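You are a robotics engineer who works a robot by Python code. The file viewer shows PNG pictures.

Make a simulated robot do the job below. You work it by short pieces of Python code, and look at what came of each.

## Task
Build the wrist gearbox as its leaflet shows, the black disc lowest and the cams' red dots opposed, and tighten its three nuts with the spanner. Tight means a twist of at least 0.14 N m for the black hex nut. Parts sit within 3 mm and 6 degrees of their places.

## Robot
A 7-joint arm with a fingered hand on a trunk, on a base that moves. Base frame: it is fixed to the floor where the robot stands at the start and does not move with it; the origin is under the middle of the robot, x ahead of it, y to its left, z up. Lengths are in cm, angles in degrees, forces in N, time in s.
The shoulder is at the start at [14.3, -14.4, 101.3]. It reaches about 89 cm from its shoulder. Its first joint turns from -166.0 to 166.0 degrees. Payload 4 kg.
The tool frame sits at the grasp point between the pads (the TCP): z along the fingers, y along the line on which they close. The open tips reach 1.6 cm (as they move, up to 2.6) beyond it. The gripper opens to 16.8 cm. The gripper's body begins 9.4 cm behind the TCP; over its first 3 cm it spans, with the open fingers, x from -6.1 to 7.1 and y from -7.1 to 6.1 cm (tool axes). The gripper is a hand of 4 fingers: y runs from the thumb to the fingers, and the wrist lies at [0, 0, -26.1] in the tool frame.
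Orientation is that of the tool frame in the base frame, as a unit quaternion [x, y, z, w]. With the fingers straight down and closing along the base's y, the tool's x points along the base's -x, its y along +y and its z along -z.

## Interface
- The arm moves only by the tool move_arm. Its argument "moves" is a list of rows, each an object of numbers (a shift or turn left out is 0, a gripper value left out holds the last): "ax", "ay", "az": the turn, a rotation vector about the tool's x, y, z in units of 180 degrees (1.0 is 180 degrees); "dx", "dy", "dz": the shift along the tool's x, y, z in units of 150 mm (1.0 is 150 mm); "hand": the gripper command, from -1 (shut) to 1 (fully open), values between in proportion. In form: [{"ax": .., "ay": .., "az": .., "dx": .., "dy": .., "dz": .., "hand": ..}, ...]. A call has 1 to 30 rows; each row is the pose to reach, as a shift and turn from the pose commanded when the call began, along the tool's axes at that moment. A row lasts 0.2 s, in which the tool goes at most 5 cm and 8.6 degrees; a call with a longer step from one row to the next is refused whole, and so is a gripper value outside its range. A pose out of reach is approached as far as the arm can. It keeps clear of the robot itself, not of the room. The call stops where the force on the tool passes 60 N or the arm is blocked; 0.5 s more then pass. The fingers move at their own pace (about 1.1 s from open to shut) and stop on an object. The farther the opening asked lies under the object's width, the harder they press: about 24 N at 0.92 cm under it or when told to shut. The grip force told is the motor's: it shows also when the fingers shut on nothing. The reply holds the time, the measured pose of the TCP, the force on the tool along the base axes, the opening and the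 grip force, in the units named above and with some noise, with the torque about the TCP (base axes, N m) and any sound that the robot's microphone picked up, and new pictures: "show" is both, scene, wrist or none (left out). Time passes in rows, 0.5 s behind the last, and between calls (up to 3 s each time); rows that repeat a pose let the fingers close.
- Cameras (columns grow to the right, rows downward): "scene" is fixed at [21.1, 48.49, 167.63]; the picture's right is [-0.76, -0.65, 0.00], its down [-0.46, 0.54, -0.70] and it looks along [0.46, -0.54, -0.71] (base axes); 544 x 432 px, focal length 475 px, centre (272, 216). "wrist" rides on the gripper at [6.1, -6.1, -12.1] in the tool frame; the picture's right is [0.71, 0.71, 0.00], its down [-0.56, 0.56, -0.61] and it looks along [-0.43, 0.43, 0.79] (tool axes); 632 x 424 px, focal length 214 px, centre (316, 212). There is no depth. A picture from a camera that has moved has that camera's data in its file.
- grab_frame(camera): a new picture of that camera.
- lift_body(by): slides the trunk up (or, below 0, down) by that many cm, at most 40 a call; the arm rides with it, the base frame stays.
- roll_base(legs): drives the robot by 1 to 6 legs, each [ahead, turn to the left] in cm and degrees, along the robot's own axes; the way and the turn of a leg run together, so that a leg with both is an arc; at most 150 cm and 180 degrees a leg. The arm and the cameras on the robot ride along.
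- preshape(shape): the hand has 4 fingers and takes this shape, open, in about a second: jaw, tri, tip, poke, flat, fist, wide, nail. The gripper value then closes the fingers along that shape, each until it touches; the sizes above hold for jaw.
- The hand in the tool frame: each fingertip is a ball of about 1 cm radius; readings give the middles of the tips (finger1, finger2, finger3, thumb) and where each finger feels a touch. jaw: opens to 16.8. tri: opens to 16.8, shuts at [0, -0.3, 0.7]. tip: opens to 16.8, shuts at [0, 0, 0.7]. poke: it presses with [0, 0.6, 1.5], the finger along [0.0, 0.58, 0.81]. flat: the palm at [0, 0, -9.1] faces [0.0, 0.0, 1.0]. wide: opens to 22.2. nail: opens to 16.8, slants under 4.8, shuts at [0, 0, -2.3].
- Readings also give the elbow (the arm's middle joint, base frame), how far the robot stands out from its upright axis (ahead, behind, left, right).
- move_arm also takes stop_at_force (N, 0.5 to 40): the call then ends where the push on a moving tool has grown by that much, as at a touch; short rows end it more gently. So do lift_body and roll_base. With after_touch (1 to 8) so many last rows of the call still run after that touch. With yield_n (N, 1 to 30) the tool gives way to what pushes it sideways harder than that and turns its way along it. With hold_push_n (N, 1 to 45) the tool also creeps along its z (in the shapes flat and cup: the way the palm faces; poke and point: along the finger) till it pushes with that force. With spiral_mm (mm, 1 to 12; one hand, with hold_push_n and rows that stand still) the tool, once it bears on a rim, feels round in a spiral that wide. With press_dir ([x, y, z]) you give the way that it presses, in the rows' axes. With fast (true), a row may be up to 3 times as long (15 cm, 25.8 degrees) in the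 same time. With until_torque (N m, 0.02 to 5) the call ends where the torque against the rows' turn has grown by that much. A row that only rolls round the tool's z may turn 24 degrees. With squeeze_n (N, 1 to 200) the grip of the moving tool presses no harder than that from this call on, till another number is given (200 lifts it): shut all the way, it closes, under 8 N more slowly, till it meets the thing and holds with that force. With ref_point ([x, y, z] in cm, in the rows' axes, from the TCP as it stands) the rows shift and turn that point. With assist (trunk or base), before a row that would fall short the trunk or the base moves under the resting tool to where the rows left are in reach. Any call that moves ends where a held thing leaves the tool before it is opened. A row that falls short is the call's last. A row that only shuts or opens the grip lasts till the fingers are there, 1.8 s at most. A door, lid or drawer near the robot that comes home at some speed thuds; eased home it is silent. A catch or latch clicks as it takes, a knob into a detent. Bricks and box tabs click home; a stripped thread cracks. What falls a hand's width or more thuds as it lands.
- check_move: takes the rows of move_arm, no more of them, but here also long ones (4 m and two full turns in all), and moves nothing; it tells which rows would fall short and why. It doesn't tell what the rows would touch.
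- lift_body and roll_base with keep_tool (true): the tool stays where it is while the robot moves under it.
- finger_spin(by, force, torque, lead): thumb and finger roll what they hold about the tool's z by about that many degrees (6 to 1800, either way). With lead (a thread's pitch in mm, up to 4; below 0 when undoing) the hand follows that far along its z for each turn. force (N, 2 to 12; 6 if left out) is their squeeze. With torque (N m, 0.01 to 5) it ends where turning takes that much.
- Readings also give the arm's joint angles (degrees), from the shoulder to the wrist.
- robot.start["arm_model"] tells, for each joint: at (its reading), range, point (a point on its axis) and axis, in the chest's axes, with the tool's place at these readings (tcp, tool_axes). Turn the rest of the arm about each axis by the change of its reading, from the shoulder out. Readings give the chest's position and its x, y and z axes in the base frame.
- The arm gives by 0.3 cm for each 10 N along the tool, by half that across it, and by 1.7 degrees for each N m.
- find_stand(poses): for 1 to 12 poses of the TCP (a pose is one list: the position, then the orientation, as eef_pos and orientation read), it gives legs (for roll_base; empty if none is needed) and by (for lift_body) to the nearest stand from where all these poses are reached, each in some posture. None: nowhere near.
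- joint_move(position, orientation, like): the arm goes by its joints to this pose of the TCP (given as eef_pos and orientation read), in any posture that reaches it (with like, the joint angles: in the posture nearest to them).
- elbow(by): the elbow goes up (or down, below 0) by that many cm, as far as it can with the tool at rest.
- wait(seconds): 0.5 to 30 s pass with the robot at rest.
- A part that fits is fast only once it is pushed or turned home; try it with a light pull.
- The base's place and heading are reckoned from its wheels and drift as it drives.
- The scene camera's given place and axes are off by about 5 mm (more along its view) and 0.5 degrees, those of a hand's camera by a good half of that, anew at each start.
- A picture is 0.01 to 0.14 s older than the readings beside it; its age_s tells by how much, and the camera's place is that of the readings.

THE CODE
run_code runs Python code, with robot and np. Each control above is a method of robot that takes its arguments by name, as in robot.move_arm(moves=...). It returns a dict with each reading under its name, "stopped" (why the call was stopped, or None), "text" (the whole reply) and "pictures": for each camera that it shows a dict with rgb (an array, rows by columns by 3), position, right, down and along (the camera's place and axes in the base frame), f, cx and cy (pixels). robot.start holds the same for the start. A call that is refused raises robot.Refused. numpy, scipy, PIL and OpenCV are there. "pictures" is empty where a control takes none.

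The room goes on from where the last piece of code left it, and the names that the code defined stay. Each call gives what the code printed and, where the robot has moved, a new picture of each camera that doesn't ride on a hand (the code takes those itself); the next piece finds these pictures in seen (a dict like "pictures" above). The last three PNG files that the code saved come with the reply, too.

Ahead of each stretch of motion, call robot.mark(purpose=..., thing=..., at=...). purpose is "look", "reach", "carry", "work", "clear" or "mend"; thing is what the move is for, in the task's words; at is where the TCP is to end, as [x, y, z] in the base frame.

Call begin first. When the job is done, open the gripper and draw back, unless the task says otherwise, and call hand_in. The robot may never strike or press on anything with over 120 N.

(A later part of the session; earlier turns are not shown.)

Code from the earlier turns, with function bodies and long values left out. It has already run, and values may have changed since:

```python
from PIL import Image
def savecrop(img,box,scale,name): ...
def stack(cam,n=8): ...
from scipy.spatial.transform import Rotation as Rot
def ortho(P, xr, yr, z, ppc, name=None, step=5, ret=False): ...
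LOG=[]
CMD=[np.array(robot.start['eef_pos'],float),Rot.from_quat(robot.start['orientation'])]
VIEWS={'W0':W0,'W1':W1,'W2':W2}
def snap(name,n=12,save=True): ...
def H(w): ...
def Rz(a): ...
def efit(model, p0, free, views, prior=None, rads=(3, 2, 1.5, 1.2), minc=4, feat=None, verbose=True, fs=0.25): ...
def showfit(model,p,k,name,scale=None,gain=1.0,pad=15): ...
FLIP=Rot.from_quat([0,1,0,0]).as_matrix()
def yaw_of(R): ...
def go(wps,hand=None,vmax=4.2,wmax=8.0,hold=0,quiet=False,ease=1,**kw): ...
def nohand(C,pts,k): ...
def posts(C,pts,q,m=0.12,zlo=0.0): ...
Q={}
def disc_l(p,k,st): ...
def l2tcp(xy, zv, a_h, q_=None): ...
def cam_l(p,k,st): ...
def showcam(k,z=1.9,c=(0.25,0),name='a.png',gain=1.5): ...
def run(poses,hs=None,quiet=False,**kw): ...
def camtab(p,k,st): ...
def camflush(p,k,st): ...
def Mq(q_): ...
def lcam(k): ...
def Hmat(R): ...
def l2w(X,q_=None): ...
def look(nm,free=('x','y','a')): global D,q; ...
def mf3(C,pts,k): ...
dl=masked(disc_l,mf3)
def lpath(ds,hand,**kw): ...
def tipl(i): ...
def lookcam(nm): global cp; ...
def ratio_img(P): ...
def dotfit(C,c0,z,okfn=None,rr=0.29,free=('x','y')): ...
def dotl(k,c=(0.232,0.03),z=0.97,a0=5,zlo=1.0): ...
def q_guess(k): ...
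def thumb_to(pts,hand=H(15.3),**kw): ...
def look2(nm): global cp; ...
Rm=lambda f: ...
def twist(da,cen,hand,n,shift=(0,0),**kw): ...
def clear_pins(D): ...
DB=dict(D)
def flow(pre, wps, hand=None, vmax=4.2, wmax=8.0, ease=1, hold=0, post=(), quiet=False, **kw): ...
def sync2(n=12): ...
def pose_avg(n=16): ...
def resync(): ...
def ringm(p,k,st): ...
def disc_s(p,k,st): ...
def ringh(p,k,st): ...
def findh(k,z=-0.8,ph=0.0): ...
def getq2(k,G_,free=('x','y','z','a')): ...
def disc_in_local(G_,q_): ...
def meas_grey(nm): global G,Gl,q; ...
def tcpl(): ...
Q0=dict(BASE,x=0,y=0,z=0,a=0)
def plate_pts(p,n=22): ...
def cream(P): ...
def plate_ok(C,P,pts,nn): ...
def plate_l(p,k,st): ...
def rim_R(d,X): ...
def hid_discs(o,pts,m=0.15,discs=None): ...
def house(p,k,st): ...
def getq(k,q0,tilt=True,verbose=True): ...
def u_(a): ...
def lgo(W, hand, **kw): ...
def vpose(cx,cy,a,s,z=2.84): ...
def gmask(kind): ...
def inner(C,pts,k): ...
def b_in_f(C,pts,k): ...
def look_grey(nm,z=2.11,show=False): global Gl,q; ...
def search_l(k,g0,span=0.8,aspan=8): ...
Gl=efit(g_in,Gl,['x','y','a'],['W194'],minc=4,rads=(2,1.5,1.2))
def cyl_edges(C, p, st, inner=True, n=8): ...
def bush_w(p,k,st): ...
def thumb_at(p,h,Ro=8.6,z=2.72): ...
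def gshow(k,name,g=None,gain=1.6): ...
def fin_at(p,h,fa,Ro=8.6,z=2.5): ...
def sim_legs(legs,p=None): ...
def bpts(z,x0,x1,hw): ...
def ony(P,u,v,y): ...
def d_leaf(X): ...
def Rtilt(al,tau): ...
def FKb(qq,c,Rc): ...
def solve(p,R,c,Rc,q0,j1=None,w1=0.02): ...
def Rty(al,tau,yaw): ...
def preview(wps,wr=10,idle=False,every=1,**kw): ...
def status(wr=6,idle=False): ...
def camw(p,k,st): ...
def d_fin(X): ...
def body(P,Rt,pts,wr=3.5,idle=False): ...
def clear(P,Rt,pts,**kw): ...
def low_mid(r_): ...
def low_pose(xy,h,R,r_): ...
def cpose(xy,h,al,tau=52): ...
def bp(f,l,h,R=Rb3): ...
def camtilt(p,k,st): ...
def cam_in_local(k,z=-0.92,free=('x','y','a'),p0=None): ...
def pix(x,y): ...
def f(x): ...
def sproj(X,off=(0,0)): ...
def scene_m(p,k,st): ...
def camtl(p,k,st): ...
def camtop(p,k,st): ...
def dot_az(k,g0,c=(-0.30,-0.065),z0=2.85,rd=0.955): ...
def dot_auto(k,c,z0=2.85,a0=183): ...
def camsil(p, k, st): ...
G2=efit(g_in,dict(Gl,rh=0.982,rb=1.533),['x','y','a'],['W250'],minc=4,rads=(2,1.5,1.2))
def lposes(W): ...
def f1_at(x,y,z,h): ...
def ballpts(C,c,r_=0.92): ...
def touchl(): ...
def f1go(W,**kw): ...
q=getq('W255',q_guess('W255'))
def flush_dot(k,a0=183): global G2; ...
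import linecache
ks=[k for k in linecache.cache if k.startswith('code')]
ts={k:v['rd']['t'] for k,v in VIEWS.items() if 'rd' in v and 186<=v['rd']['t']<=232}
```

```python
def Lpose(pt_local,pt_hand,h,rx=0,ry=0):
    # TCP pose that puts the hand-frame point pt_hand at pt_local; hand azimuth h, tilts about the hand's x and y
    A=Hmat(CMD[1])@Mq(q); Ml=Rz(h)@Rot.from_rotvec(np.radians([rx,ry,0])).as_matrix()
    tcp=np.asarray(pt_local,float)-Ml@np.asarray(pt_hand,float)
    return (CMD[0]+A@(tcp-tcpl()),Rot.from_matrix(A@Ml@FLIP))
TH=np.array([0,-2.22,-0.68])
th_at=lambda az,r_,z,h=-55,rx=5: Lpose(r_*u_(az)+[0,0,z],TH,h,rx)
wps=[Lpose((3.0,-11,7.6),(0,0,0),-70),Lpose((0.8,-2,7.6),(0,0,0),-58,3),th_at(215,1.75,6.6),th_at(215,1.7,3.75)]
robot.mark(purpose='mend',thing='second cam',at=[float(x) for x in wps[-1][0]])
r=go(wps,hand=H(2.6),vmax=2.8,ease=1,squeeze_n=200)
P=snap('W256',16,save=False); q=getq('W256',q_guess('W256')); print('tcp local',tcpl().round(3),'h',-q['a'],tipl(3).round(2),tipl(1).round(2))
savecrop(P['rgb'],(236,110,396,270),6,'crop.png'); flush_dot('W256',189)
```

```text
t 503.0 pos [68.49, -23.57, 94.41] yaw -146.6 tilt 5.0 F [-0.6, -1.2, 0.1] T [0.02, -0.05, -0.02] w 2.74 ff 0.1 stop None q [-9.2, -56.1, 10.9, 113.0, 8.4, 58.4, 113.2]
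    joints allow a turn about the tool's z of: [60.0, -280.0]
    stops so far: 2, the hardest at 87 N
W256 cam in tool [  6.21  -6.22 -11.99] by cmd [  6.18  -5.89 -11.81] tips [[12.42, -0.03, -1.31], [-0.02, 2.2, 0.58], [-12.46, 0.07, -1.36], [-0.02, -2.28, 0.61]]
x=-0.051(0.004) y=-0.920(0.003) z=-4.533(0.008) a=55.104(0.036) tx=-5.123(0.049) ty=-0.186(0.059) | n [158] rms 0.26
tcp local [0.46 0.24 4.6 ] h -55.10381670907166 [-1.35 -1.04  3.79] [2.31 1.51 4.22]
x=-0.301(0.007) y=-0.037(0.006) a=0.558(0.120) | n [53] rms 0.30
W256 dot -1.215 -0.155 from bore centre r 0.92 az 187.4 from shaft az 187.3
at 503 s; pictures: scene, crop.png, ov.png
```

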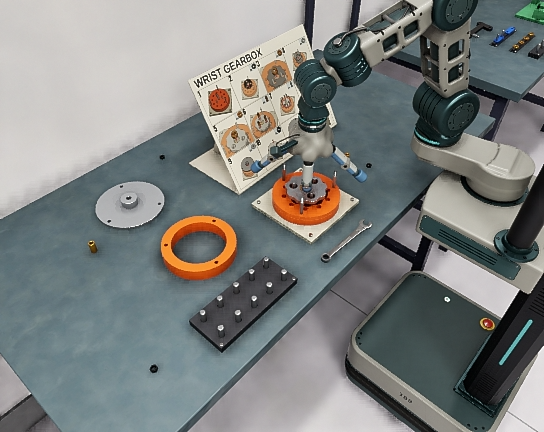

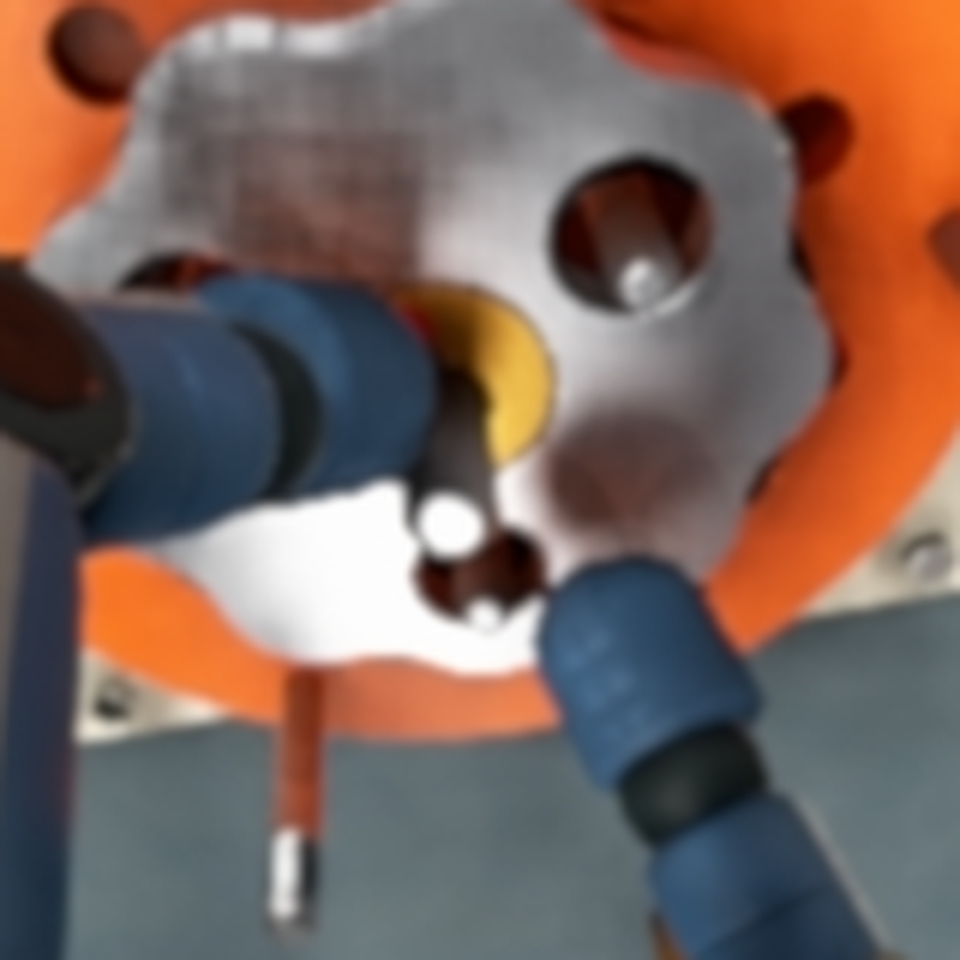

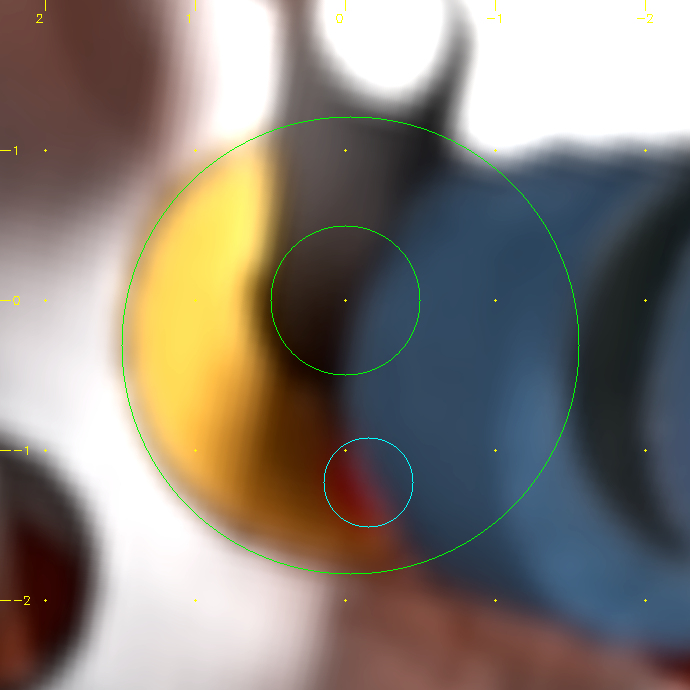

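```python
d=-0.16*u_(218)
ds=[tuple(d+[0,0,-z]) for z in (0.2,0.36,0.48,0.58,0.68,0.78,0.88,0.98,1.08)]
r=lpath(ds,None,stop_at_force=4)
P=snap('W257',16,save=False); q=getq('W257',q_guess('W257')); print('tcp local',tcpl().round(3),'h',-q['a'],tipl(3).round(2),tipl(1).round(2),touchl())
savecrop(P['rgb'],(236,110,396,270),6,'crop.png')
```

```text
t 504.8 pos [68.39, -23.69, 94.12] yaw -146.6 tilt 4.9 F [-1.5, 0.4, 2.2] T [0.05, 0.03, 0.03] w 2.54 ff 0.1 stop stopped in row 6: the force on the tool changed by as much as was asked; the commanded pose now lies on the row's line, as far along as the tool got q [-9.0, -56.0, 11.2, 113.5, 7.9, 57.4, 113.3]
    touch: [-, -, -, [0.04, -2.03, 1.48]]
    joints allow a turn about the tool's z of: [60.0, -280.0]
    stops so far: 2, the hardest at 87 N
    stopped in row 6: the force on the tool changed by as much as was asked; the commanded pose now lies on the row's line, as far along as the tool got
   tips [[12.42, -0.03, -1.31], [-0.02, 2.2, 0.58], [-12.46, 0.07, -1.36], [-0.03, -2.23, 0.73]]
W257 cam in tool [  6.37  -6.06 -11.99] by cmd [  6.37  -6.06 -11.99] tips [[12.42, -0.03, -1.31], [-0.02, 2.2, 0.58], [-12.46, 0.07, -1.36], [-0.03, -2.23, 0.73]]
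x=-0.010(0.004) y=-0.961(0.003) z=-4.130(0.007) a=55.136(0.034) tx=-4.971(0.048) ty=-0.282(0.059) | n [154] rms 0.26
tcp local [0.51 0.32 4.2 ] h -55.13583916127146 [-1.25 -0.94  3.28] [2.36 1.58 3.81] [None, None, None, array([-1.07, -0.73,  2.55])]
at 505 s; pictures: scene, crop.png
```

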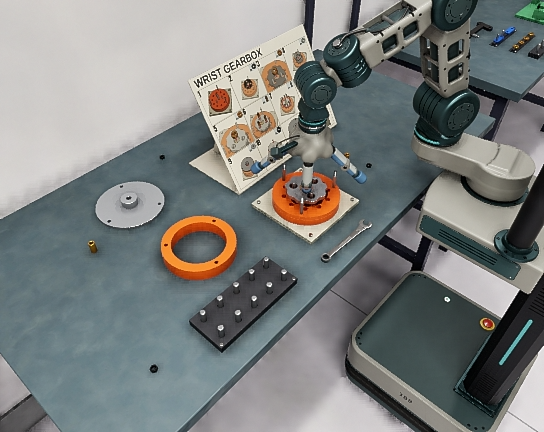

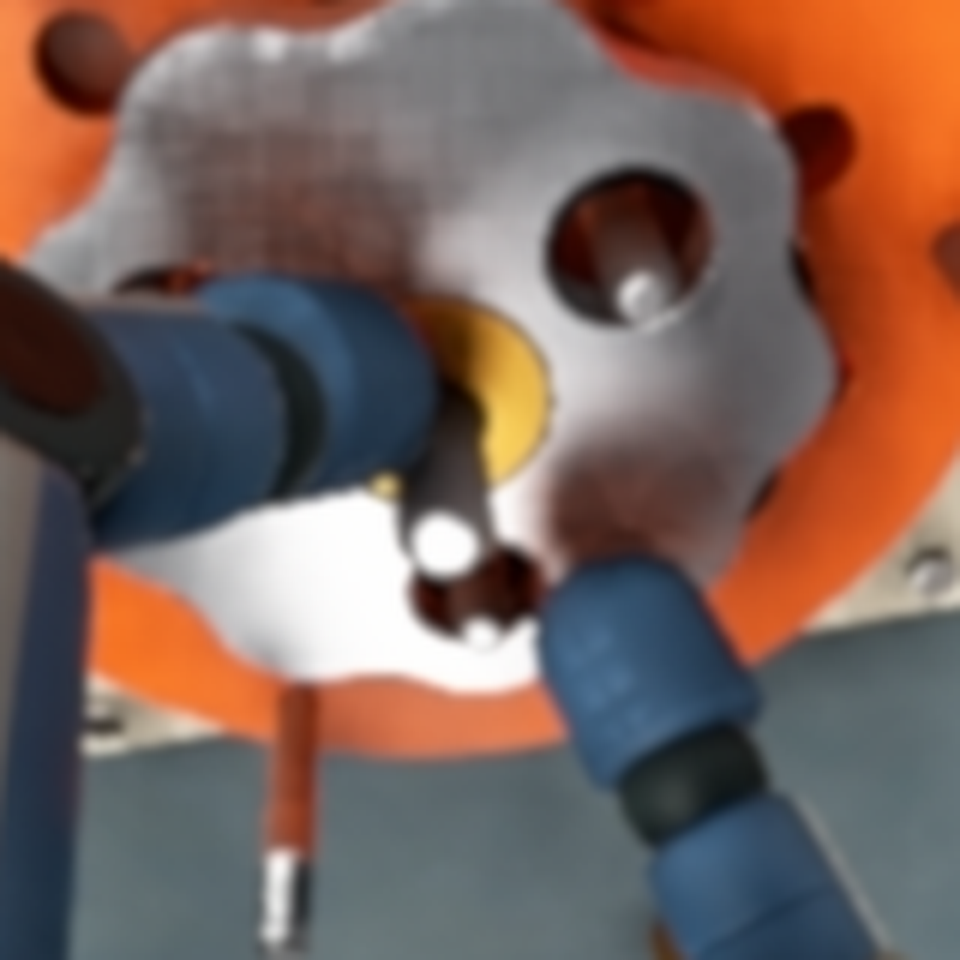

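```python
robot.mark(purpose='work',thing='second cam',at=[float(x) for x in CMD[0]])
d0=0.08*u_(217)+[0,0,-0.2]
r=lpath([tuple(d0*0.6),tuple(d0)]+[tuple(d0+s*u_(123)) for s in (0.1,0.2,0.3,0.38)],None)
P=snap('W258',12,save=False); q=getq('W258',q_guess('W258')); print('tcp local',tcpl().round(3),'h',-q['a'],tipl(3).round(2),tipl(1).round(2),touchl())
r=lpath([tuple(-0.05*u_(123)+[0,0,0.35]),tuple(0.15*u_(240)+[0,0,0.65]),tuple(0.95*u_(262)+[0,0,0.75])],None)
P=snap('W259',20,save=False); q=getq('W259',q_guess('W259')); print('tcp local',tcpl().round(3),'h',-q['a'],tipl(3).round(2),tipl(1).round(2),touchl())
savecrop(P['rgb'],(236,110,396,270),6,'crop.png'); flush_dot('W259',184)
```

```text
t 506.4 pos [68.9, -23.13, 93.94] yaw -146.5 tilt 4.8 F [-2.7, -0.4, 5.6] T [0.06, 0.13, 0.04] w 2.65 ff 0.0 stop None q [-9.1, -55.3, 12.1, 112.6, 7.7, 57.5, 112.9]
    touch: [-, -, -, [-0.06, -2.12, 1.62]]
    joints allow a turn about the tool's z of: [60.0, -280.0]
    stops so far: 2, the hardest at 87 N
   tips [[12.42, -0.03, -1.31], [-0.02, 2.2, 0.58], [-12.46, 0.07, -1.36], [0.04, -2.19, 0.59]]
W258 cam in tool [  6.09  -6.09 -11.99] by cmd [  6.45  -6.19 -12.03] tips [[12.42, -0.03, -1.31], [-0.02, 2.2, 0.58], [-12.46, 0.07, -1.36], [0.04, -2.19, 0.59]]
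x=0.353(0.004) y=-0.900(0.004) z=-4.013(0.008) a=54.972(0.035) tx=-4.852(0.048) ty=-0.216(0.057) | n [153] rms 0.26
tcp local [0.26 0.6  4.08] h -54.97170725888005 [-1.51 -0.59  3.3 ] [2.11 1.87 3.68] [None, None, None, array([-1.32, -0.58,  2.28])]
t 507.5 pos [67.9, -23.21, 94.39] yaw -146.6 tilt 4.9 F [-0.1, -0.5, 0.1] T [-0.01, 0.0, -0.04] w 2.61 ff 0.1 stop None q [-9.9, -56.3, 10.7, 113.4, 8.3, 58.2, 114.2]
    joints allow a turn about the tool's z of: [60.0, -280.0]
    stops so far: 2, the hardest at 87 N
   tips [[12.42, -0.03, -1.31], [-0.02, 2.2, 0.58], [-12.46, 0.07, -1.36], [-0.06, -2.35, 0.7]]
W259 cam in tool [  6.33  -6.16 -12.  ] by cmd [  6.53  -6.13 -11.71] tips [[12.42, -0.03, -1.31], [-0.02, 2.2, 0.58], [-12.46, 0.07, -1.36], [-0.06, -2.35, 0.7]]
x=-0.274(0.004) y=-0.315(0.003) z=-4.572(0.008) a=55.186(0.034) tx=-5.129(0.050) ty=-0.217(0.060) | n [158] rms 0.26
tcp local [ 0.09 -0.29  4.58] h -55.18586712723417 [-1.75 -1.64  3.67] [1.94 0.97 4.2 ] []
x=-0.338(0.007) y=-0.032(0.006) a=-0.162(0.180) | n [47] rms 0.28
W259 dot -1.154 -0.16 from bore centre r 0.83 az 188.9 from shaft az 187.9
at 507 s; pictures: scene, crop.png, ov.png
```

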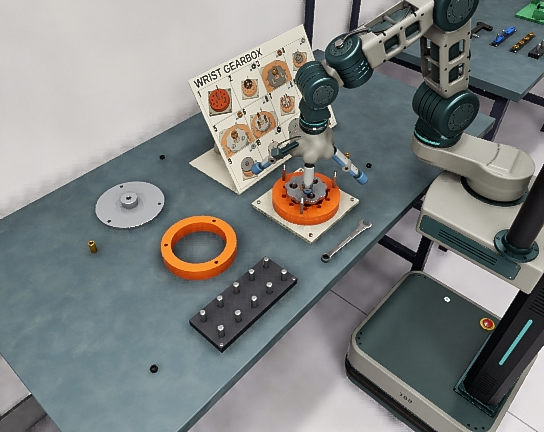

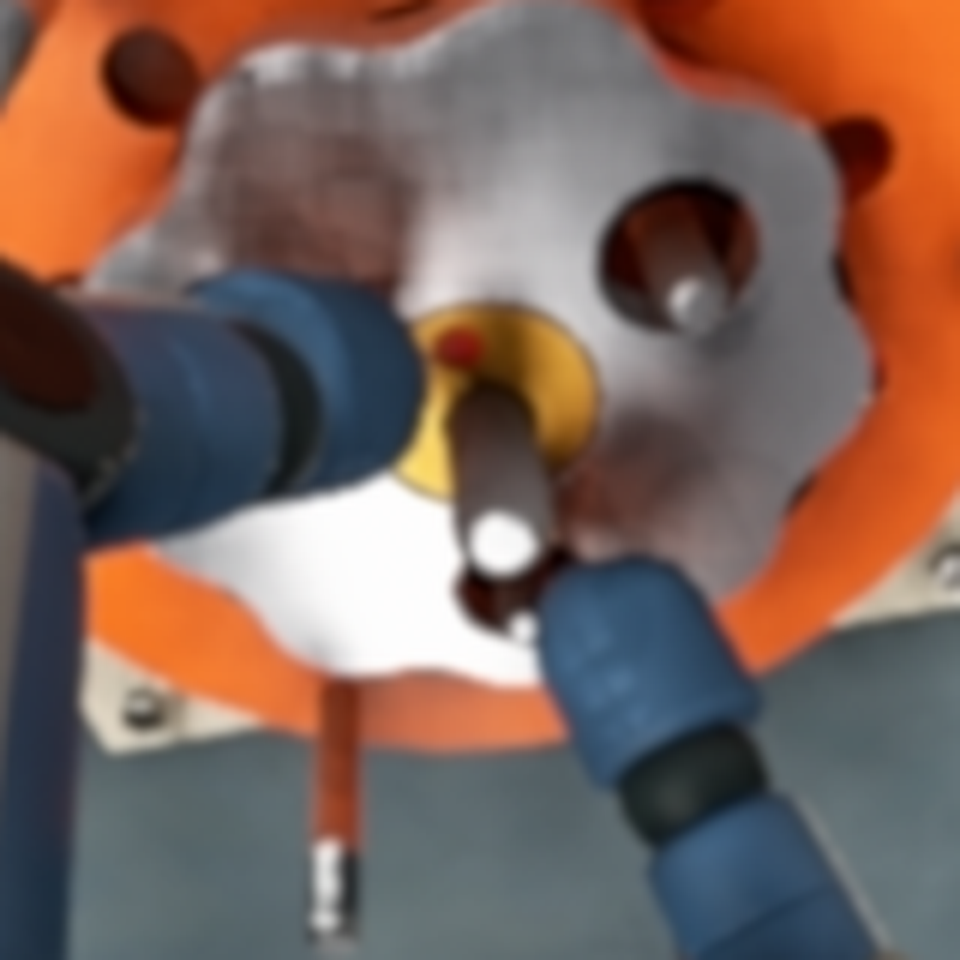

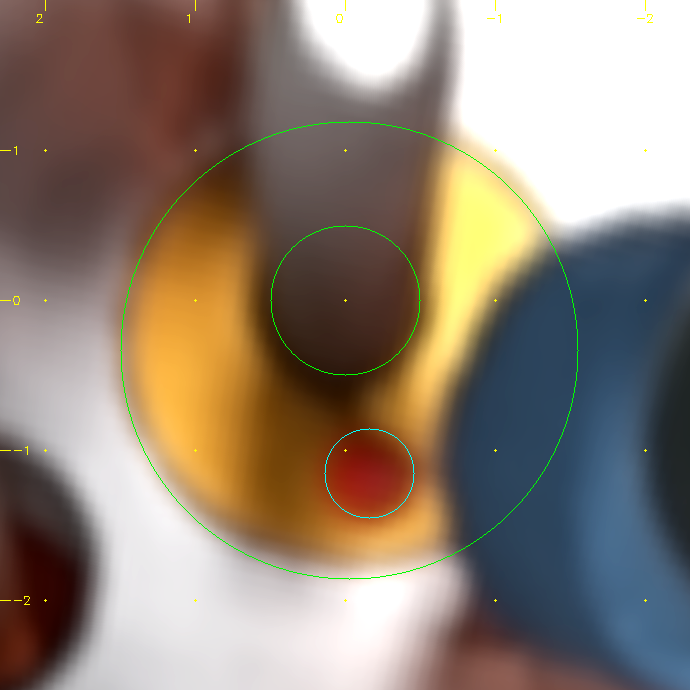

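```python
wps=[Lpose((0,-0.2,5.1),(0,0,0),-50,4),Lpose((-0.3,-0.04,5.2),(0,0,0),-20,1),Lpose((-0.3,-0.04,4.5),(0,0,0),2,0)]
robot.mark(purpose='mend',thing='second cam',at=[float(x) for x in wps[-1][0]])
r=go(wps,hand=H(5.65),vmax=2,ease=1)
P=snap('W260',20,save=False); q=getq('W260',q_guess('W260')); print('tcp local',tcpl().round(3),'h',-q['a'],tipl(3).round(2),tipl(1).round(2))
savecrop(P['rgb'],(226,100,406,280),5,'crop.png'); flush_dot('W260',188)
def black_fit(k,show=None):
    # the black disc's rim where it shows under the grey one
    def m(p,kk,st):
        C,pts,tan,ok,s2=disc_l(p,kk,None if st is None else st[0]); pts,tan=pts[:108],tan[:108]
        if st is None:
            o=C['position']; vis=np.ones(108,bool); g=disc_l(dict(Gl,x=G2['x'],y=G2['y'],a=G2['a']),kk,None)[1][:108,:2]-[G2['x'],G2['y']]; ga=np.arctan2(g[:,1],g[:,0]); gr=np.hypot(*g.T); so_=np.argsort(ga)
            for z in (1.0,1.5,2.0):
                X=pts+(o-pts)*((z-pts[:,2])/(o[2]-pts[:,2]))[:,None]; v=X[:,:2]-[G2['x'],G2['y']]
                vis&=np.hypot(*v.T)>np.interp(np.arctan2(v[:,1],v[:,0]),ga[so_],gr[so_],period=2*np.pi)+0.12
            st=(s2,vis&nohand(C,pts,kk)&~posts(C,pts,Q0,m=0.15))
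        return C,pts,tan,st[1],st
    p_=efit(m,{kk:v for kk,v in DB.items() if kk!='_data'},['x','y','a'],[k],minc=4,rads=(2.5,1.5,1.2))
    if show: showfit(m,p_,k,show)
    return p_
try: B2=black_fit('W260','fit.png')
except Exception as e: print('black',e)
```

```text
t 509.8 pos [68.14, -22.79, 94.32] yaw -89.5 tilt 0.1 F [0.7, -0.9, 0.1] T [0.02, 0.02, -0.02] w 5.58 ff 0.2 stop None q [-3.9, -58.4, 12.2, 111.0, -0.2, 56.9, 60.3]
    joints allow a turn about the tool's z of: [120.0, -230.0]
    stops so far: 2, the hardest at 87 N
W260 cam in tool [  6.05  -6.1  -12.04] by cmd [  6.19  -5.97 -11.74] tips [[12.42, -0.03, -1.31], [-0.02, 3.7, 0.61], [-12.46, 0.07, -1.36], [0.05, -3.83, 0.67]]
x=0.173(0.004) y=0.111(0.004) z=-4.552(0.009) a=-1.965(0.042) tx=0.094(0.060) ty=-0.125(0.061) | n [169] rms 0.26
tcp local [-0.16 -0.11  4.55] h 1.9649602328355087 [-0.08 -3.94  3.89] [-0.27  3.59  3.94]
x=-0.303(0.006) y=-0.049(0.005) a=0.763(0.109) | n [87] rms 0.28
W260 dot -1.22 -0.184 from bore centre r 0.93 az 188.4 from shaft az 188.6
x=0.320(0.019) y=-0.002(0.013) a=-1.577(0.765) | n [12] rms 0.27
at 510 s; pictures: scene, crop.png, ov.png, fit.png
```

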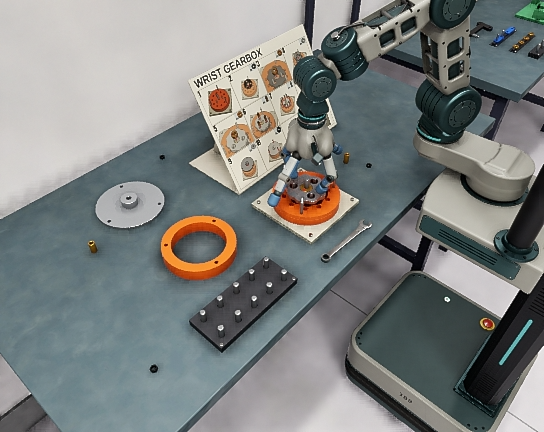

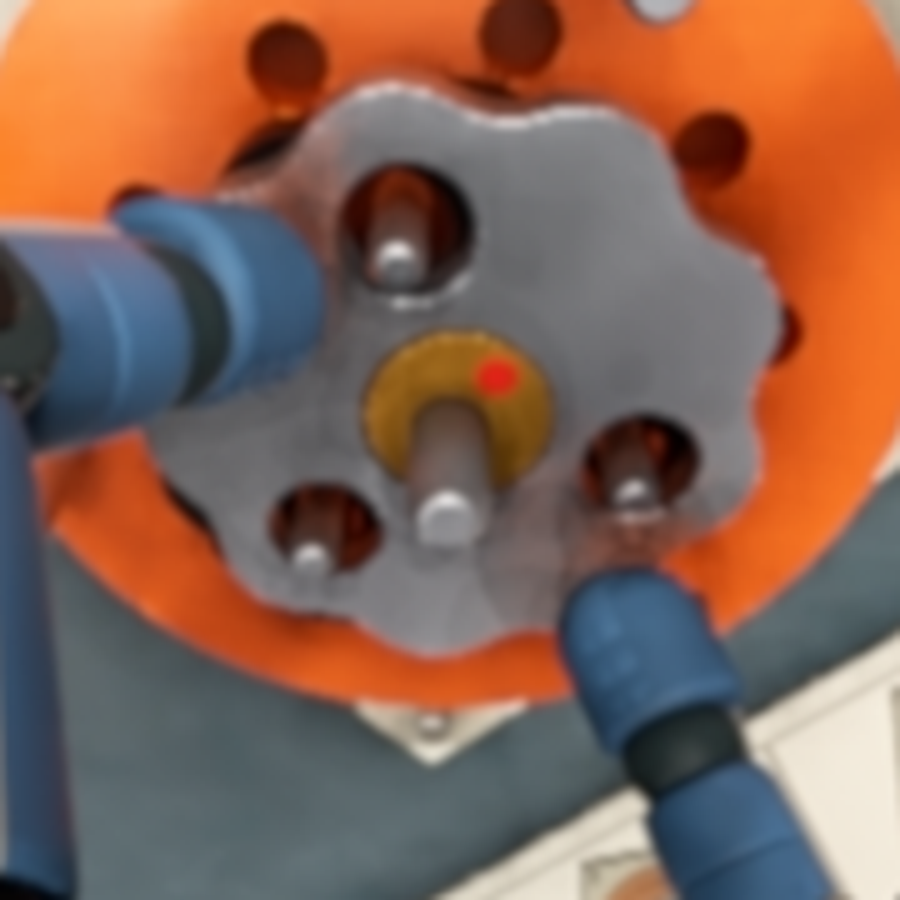

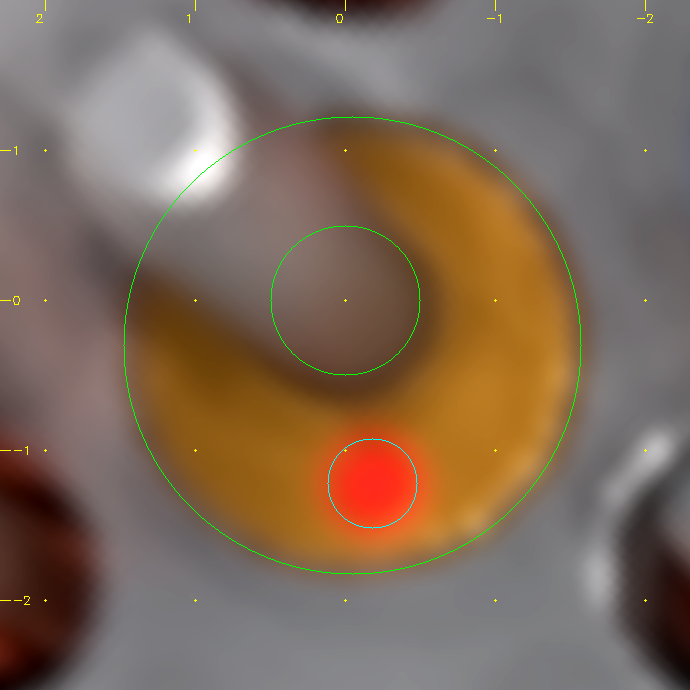

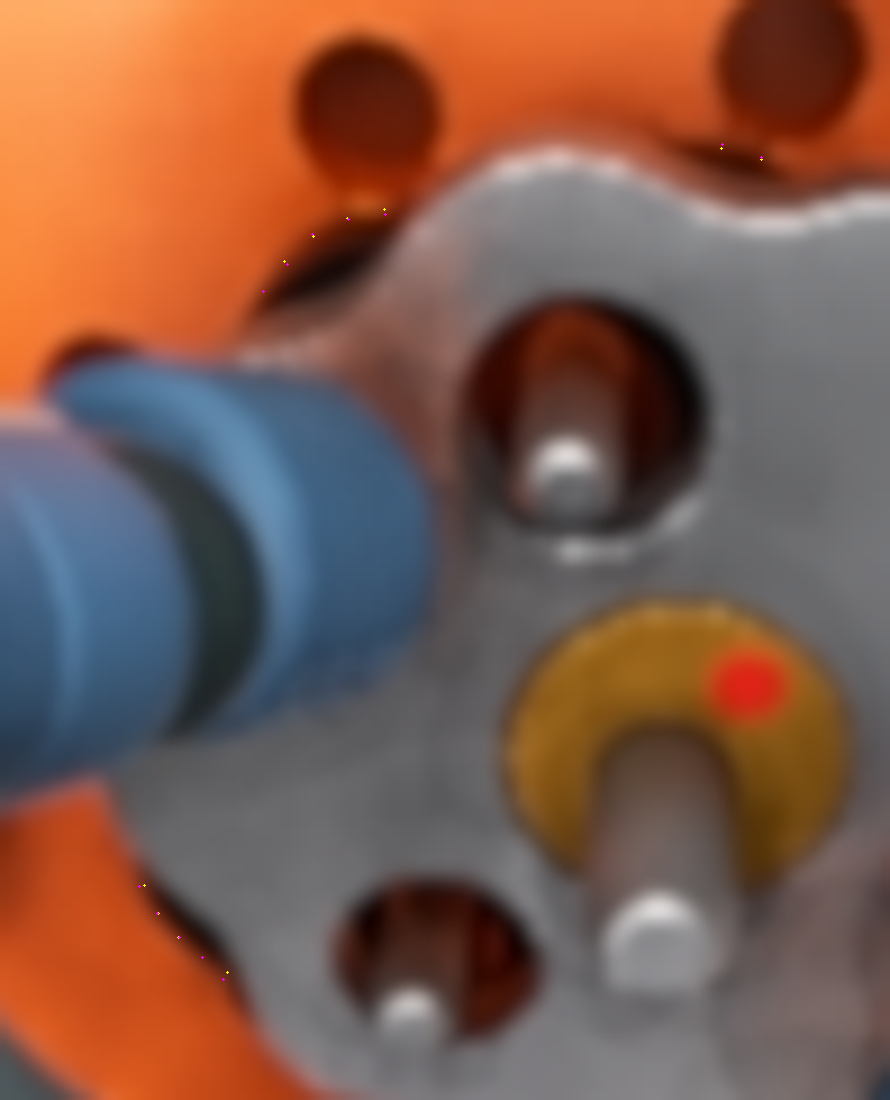

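```python
S_before=stack('scene',16)
r=lpath([(-0.12,0.06,-0.3),(-0.12,0.06,-0.5)]+[(-0.12,0.06,-z) for z in (0.6,0.7,0.8,0.9,1.0,1.1,1.2,1.3)],None,stop_at_force=8)
def look2(nm,a0=186):
    global q
    P=snap(nm,16,save=False); q=getq(nm,q_guess(nm),verbose=False); print('tcp local',tcpl().round(3),'h %.1f'%-q['a'],'tilt %.1f %.1f'%(q['tx'],q['ty']),touchl())
    flush_dot(nm,a0); savecrop(P['rgb'],(226,100,406,280),5,'crop.png')
look2('W261')
```

```text
t 511.8 pos [68.25, -22.58, 93.76] yaw -89.5 tilt 0.0 F [-0.8, -0.3, 2.4] T [-0.01, -0.02, -0.04] w 5.53 ff 0.1 stop stopped in row 8: the force on the tool changed by as much as was asked; the commanded pose now lies on the row's line, as far along as the tool got q [-4.1, -58.2, 13.0, 111.2, -0.1, 55.8, 60.4]
    touch: [-, [0.04, 3.95, 1.79], -, -]
    joints allow a turn about the tool's z of: [120.0, -230.0]
    stops so far: 2, the hardest at 87 N
    stopped in row 8: the force on the tool changed by as much as was asked; the commanded pose now lies on the row's line, as far along as the tool got
   tips [[12.42, -0.03, -1.31], [-0.02, 3.7, 0.61], [-12.46, 0.07, -1.36], [0.05, -3.83, 0.67]]
W261 cam in tool [  6.21  -6.03 -12.03] by cmd [  6.21  -6.03 -12.03] tips [[12.42, -0.03, -1.31], [-0.02, 3.7, 0.61], [-12.46, 0.07, -1.36], [0.05, -3.83, 0.67]]
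tcp local [-0.34 -0.04  3.93] h 1.8 tilt 0.0 -0.2 [None, array([-0.52,  3.9 ,  2.14]), None, None]
x=-0.307(0.006) y=-0.052(0.005) a=0.667(0.104) | n [86] rms 0.29
W261 dot -1.232 -0.192 from bore centre r 0.94 az 188.6 from shaft az 188.8
at 512 s; pictures: scene, ov.png, crop.png
```

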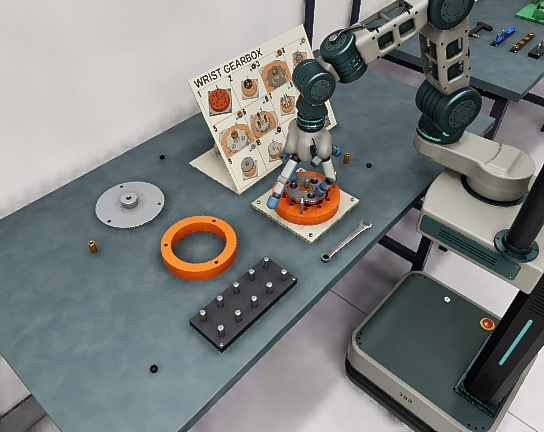

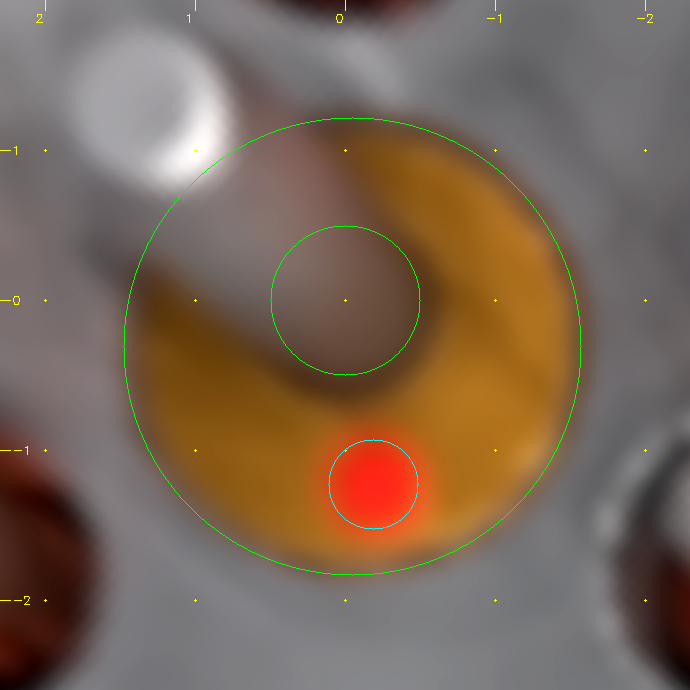

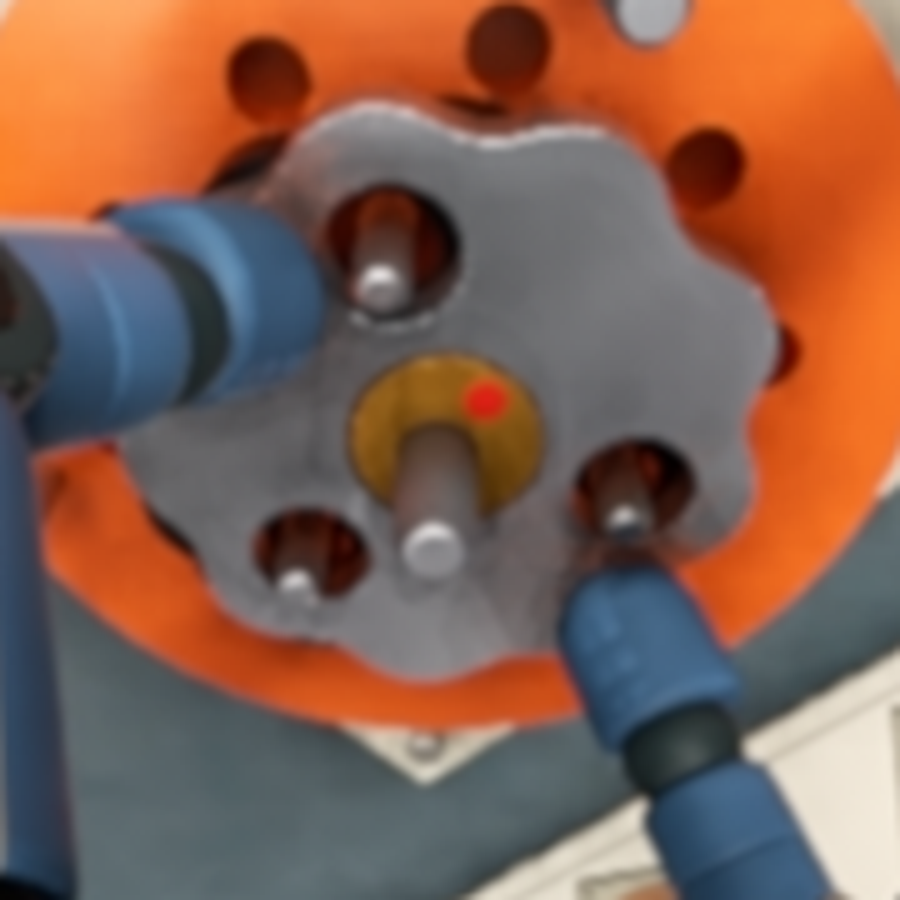

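```python
r=lpath([(0,0,-0.15),(0,0,-0.3),(0,0,-0.38),(0,0,-0.38)],None)
look2('W262')
```

```text
t 512.8 pos [68.28, -22.6, 93.72] yaw -89.5 tilt 0.1 F [-0.6, 0.9, 11.1] T [-0.01, 0.13, -0.01] w 5.69 ff 0.0 stop None q [-4.0, -58.1, 13.2, 111.2, -0.5, 55.6, 60.4]
    touch: [-, [-0.05, 3.88, 1.67], -, [-0.1, -3.98, 1.76]]
    joints allow a turn about the tool's z of: [120.0, -230.0]
    stops so far: 2, the hardest at 87 N
   tips [[12.42, -0.03, -1.31], [0.04, 3.67, 0.61], [-12.46, 0.07, -1.36], [0.05, -3.83, 0.67]]
W262 cam in tool [  6.15  -5.97 -12.01] by cmd [  6.11  -5.92 -12.37] tips [[12.42, -0.03, -1.31], [0.04, 3.67, 0.61], [-12.46, 0.07, -1.36], [0.05, -3.83, 0.67]]
tcp local [-0.33 -0.01  3.9 ] h 1.9 tilt 0.1 -0.3 [None, array([-0.42,  3.86,  2.22]), None, array([-0.11, -3.99,  2.14])]
x=-0.299(0.006) y=-0.046(0.005) a=0.661(0.102) | n [86] rms 0.28
W262 dot -1.23 -0.186 from bore centre r 0.94 az 188.5 from shaft az 188.6
at 513 s; pictures: scene, ov.png, crop.png
```

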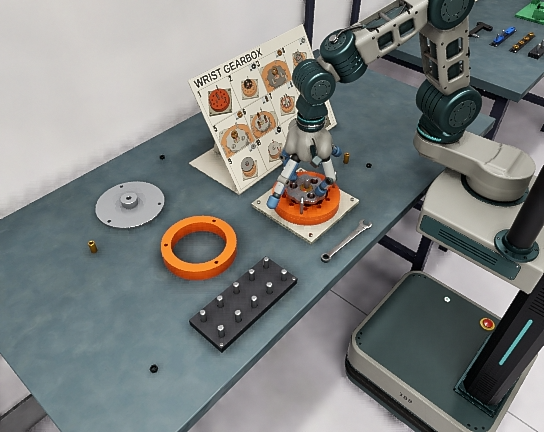

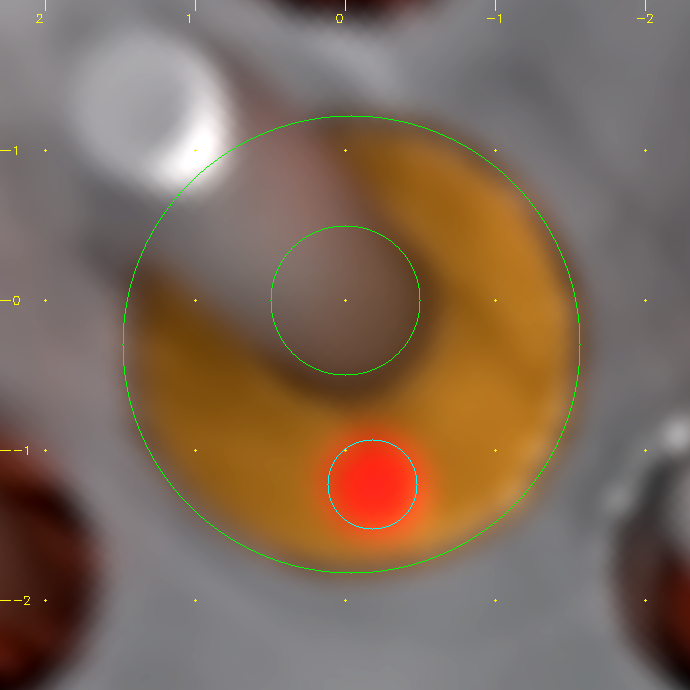

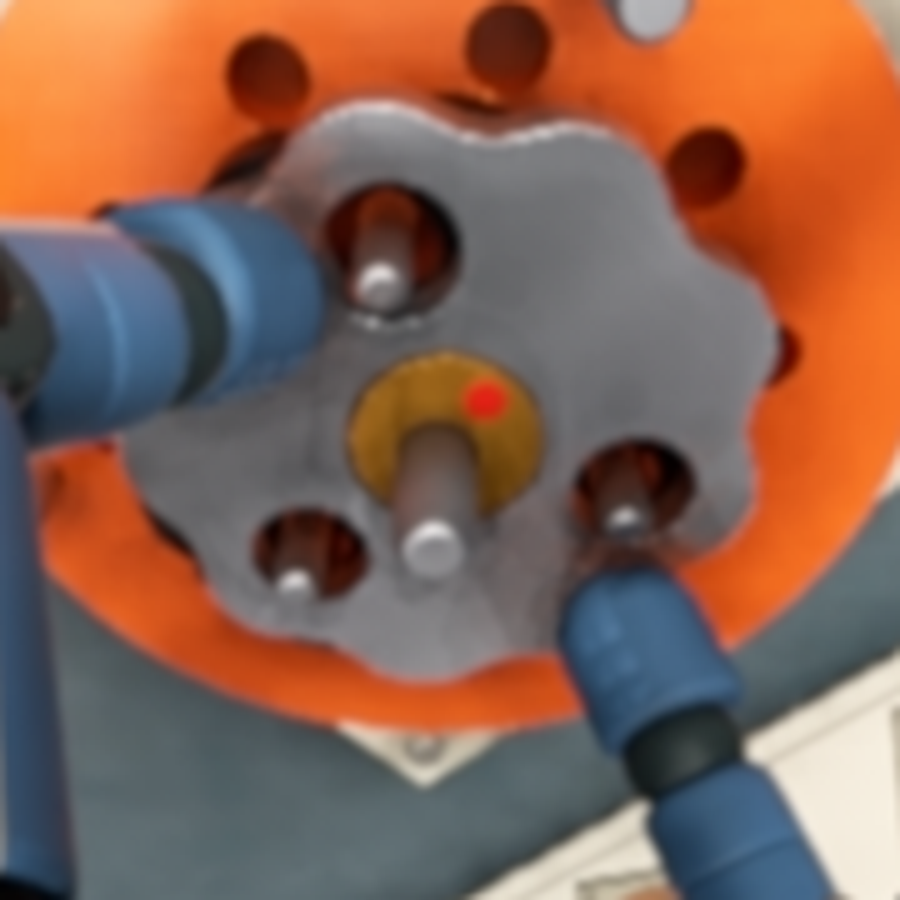

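```python
def dtwist(steps,rx=0.0):
    # steps: (dx,dy,dyaw) in local axes from the commanded pose, about the TCP
    M=Hmat(CMD[1])@Mq(q); p0,R0=CMD[0].copy(),CMD[1]; ax=Hmat(R0)[:,0]
    Rb=Rot.from_rotvec(np.radians(rx)*ax)*R0
    return run([(p0+M@np.array([s[0],s[1],0.]),Rot.from_euler('z',s[2],degrees=True)*Rb) for s in steps],None)
robot.mark(purpose='work',thing='second cam',at=[float(x) for x in CMD[0]])
dtwist([(0,0,0),(0.01,0,1.1),(0.02,0,2.2),(0.03,0,3.3)],rx=-0.25)
look2('W263',188)
def two(k1,k2,z=0.97,name='cmp.png'):
    ims=[np.clip(ortho(lcam(k),(-6.2,6.2),(-6.2,6.2),z,50,None,step=1)*1.3,0,255).astype(np.uint8) for k in (k1,k2)]
    Image.fromarray(np.hstack(ims)).save(name)
two('W262','W263')
```

```text
t 514.0 pos [68.42, -22.72, 93.67] yaw -86.5 tilt 0.3 F [-0.1, -0.5, 9.2] T [-0.02, -0.24, -0.06] w 5.67 ff 0.1 stop None q [-3.7, -58.4, 13.2, 111.3, -0.4, 55.6, 57.3]
    touch: [-, [-0.05, 3.91, 1.67], -, [-0.12, -3.86, 1.67]]
    joints allow a turn about the tool's z of: [120.0, -230.0]
    stops so far: 2, the hardest at 87 N
   tips [[12.42, -0.03, -1.31], [0.04, 3.67, 0.61], [-12.46, 0.07, -1.36], [0.05, -3.68, 0.66]]
W263 cam in tool [  6.18  -6.23 -11.96] by cmd [  6.07  -6.04 -12.26] tips [[12.42, -0.03, -1.31], [0.04, 3.67, 0.61], [-12.46, 0.07, -1.36], [0.05, -3.68, 0.66]]
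tcp local [-0.24 -0.04  3.87] h 5.0 tilt 0.2 -0.3 [None, array([-0.54,  3.86,  2.19]), None, array([ 0.21, -3.88,  2.21])]
x=-0.303(0.006) y=-0.048(0.005) a=0.786(0.103) | n [87] rms 0.31
W263 dot -1.225 -0.188 from bore centre r 0.93 az 188.7 from shaft az 188.7
at 514 s; pictures: scene, ov.png, crop.png, cmp.png
```

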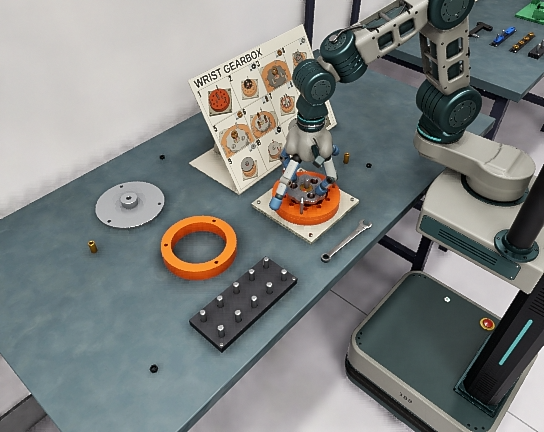

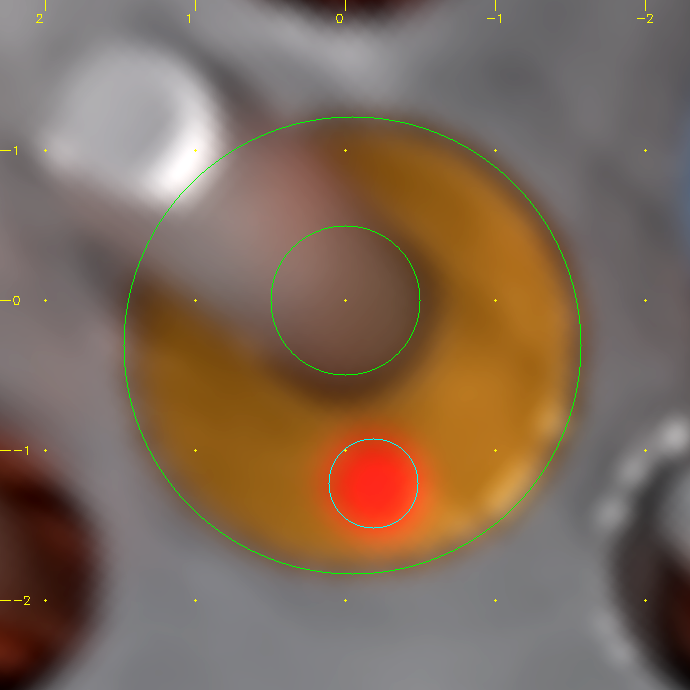

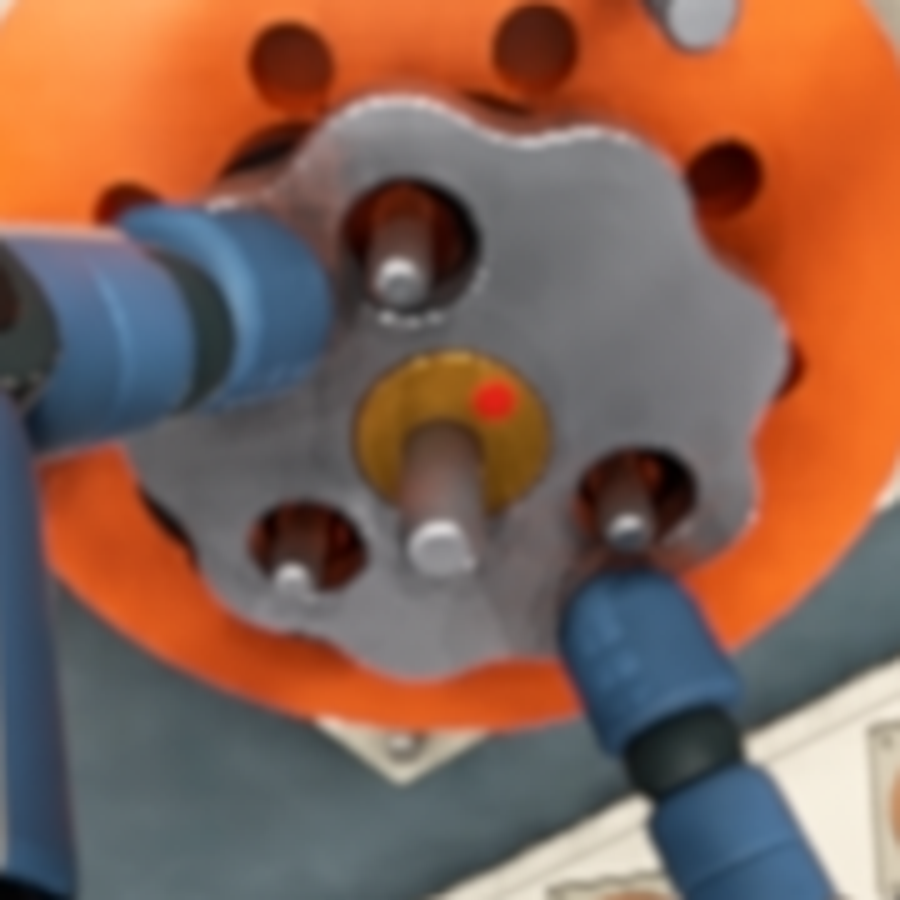

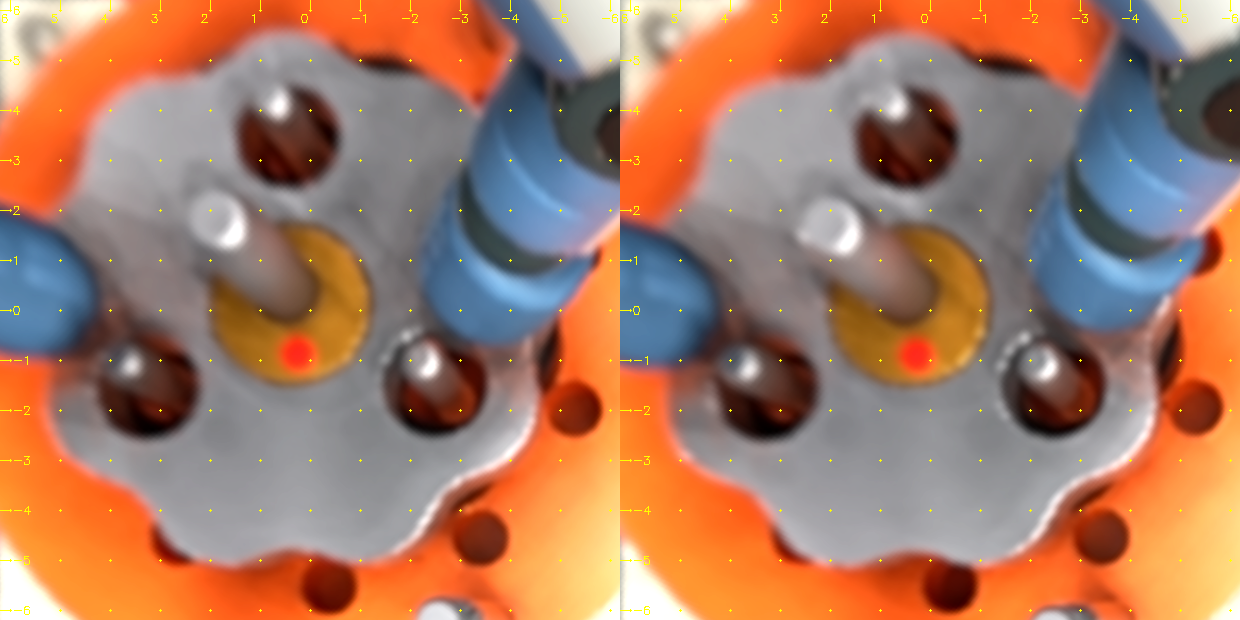

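```python
gp=disc_l(dict(Gl,x=-0.3,y=-0.048,a=0.7),'W263',None)[1][:108,:2]-[-0.3,-0.048]; ga=np.degrees(np.arctan2(gp[:,1],gp[:,0]))%360; gr=np.hypot(*gp.T)
sel=(ga>235)&(ga<290); o_=np.argsort(ga[sel]); print(np.c_[ga[sel][o_],gr[sel][o_]].round(2).T)
TH2=np.array([0,-5.88,-0.68]); GC=np.array([-0.29,-0.04,0])
tv=lambda az,r_,z:Lpose(GC+r_*u_(az)+[0,0,z],TH2,-30)
up=Lpose((-0.24,-0.04,4.75+0.3),(0,0,0),0)
robot.mark(purpose='mend',thing='second cam',at=[float(x) for x in tv(260.7,5.2,2.05)[0]])
poses=[(CMD[0]+[0,0,0.6],CMD[1]),up]
a_,b_=up,tv(260.7,5.9,4.1+0.3)
for f in (0.25,0.5,0.75,1.0): poses.append((a_[0]+(b_[0]-a_[0])*f,a_[1]*Rot.from_rotvec((a_[1].inv()*b_[1]).as_rotvec()*f)))
poses+=[tv(260.7,5.9,3.3+0.3),tv(260.7,5.9,2.8+0.3)]
r=run(poses,[H(5.65)]*2+[H(7),H(8.5)]+[H(9.9)]*4)
look2('W264',188); print(tipl(3).round(2),tipl(1).round(2))
```

```text
[[237.1  240.92 244.74 248.3  251.44 254.21 257.1  260.92 264.74 267.63 270.4  273.54 277.1  280.92 284.74 288.3 ]
 [  5.     5.03   5.     4.94   4.84   4.73   4.63   4.57   4.63   4.73   4.84   4.94   5.     5.03   5.     4.94]]
t 516.1 pos [67.61, -24.59, 93.38] yaw -121.1 tilt 0.4 F [-0.1, 0.8, 0.1] T [-0.03, 0.02, 0.06] w 9.88 ff 0.0 stop None q [-5.5, -55.8, 9.0, 117.7, -0.5, 53.6, 91.2]
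    joints allow a turn about the tool's z of: [80.0, -260.0]
    stops so far: 2, the hardest at 87 N
   tips [[12.42, -0.03, -1.31], [-0.06, 5.92, 0.72], [-12.46, 0.07, -1.36], [0.03, -5.91, 0.66]]
W264 cam in tool [  6.06  -6.23 -11.88] by cmd [  6.06  -6.02 -12.  ] tips [[12.42, -0.03, -1.31], [-0.06, 5.92, 0.72], [-12.46, 0.07, -1.36], [0.03, -5.91, 0.66]]
tcp local [ 1.55 -0.78  3.46] h -29.7 tilt 0.5 0.1 []
x=-0.303(0.005) y=-0.016(0.004) a=0.538(0.102) | n [79] rms 0.28
W264 dot -1.219 -0.169 from bore centre r 0.93 az 189.5 from shaft az 187.9
[-1.41 -5.9   2.85] [4.53 4.33 2.7 ]
at 516 s; pictures: scene, ov.png, crop.png
```

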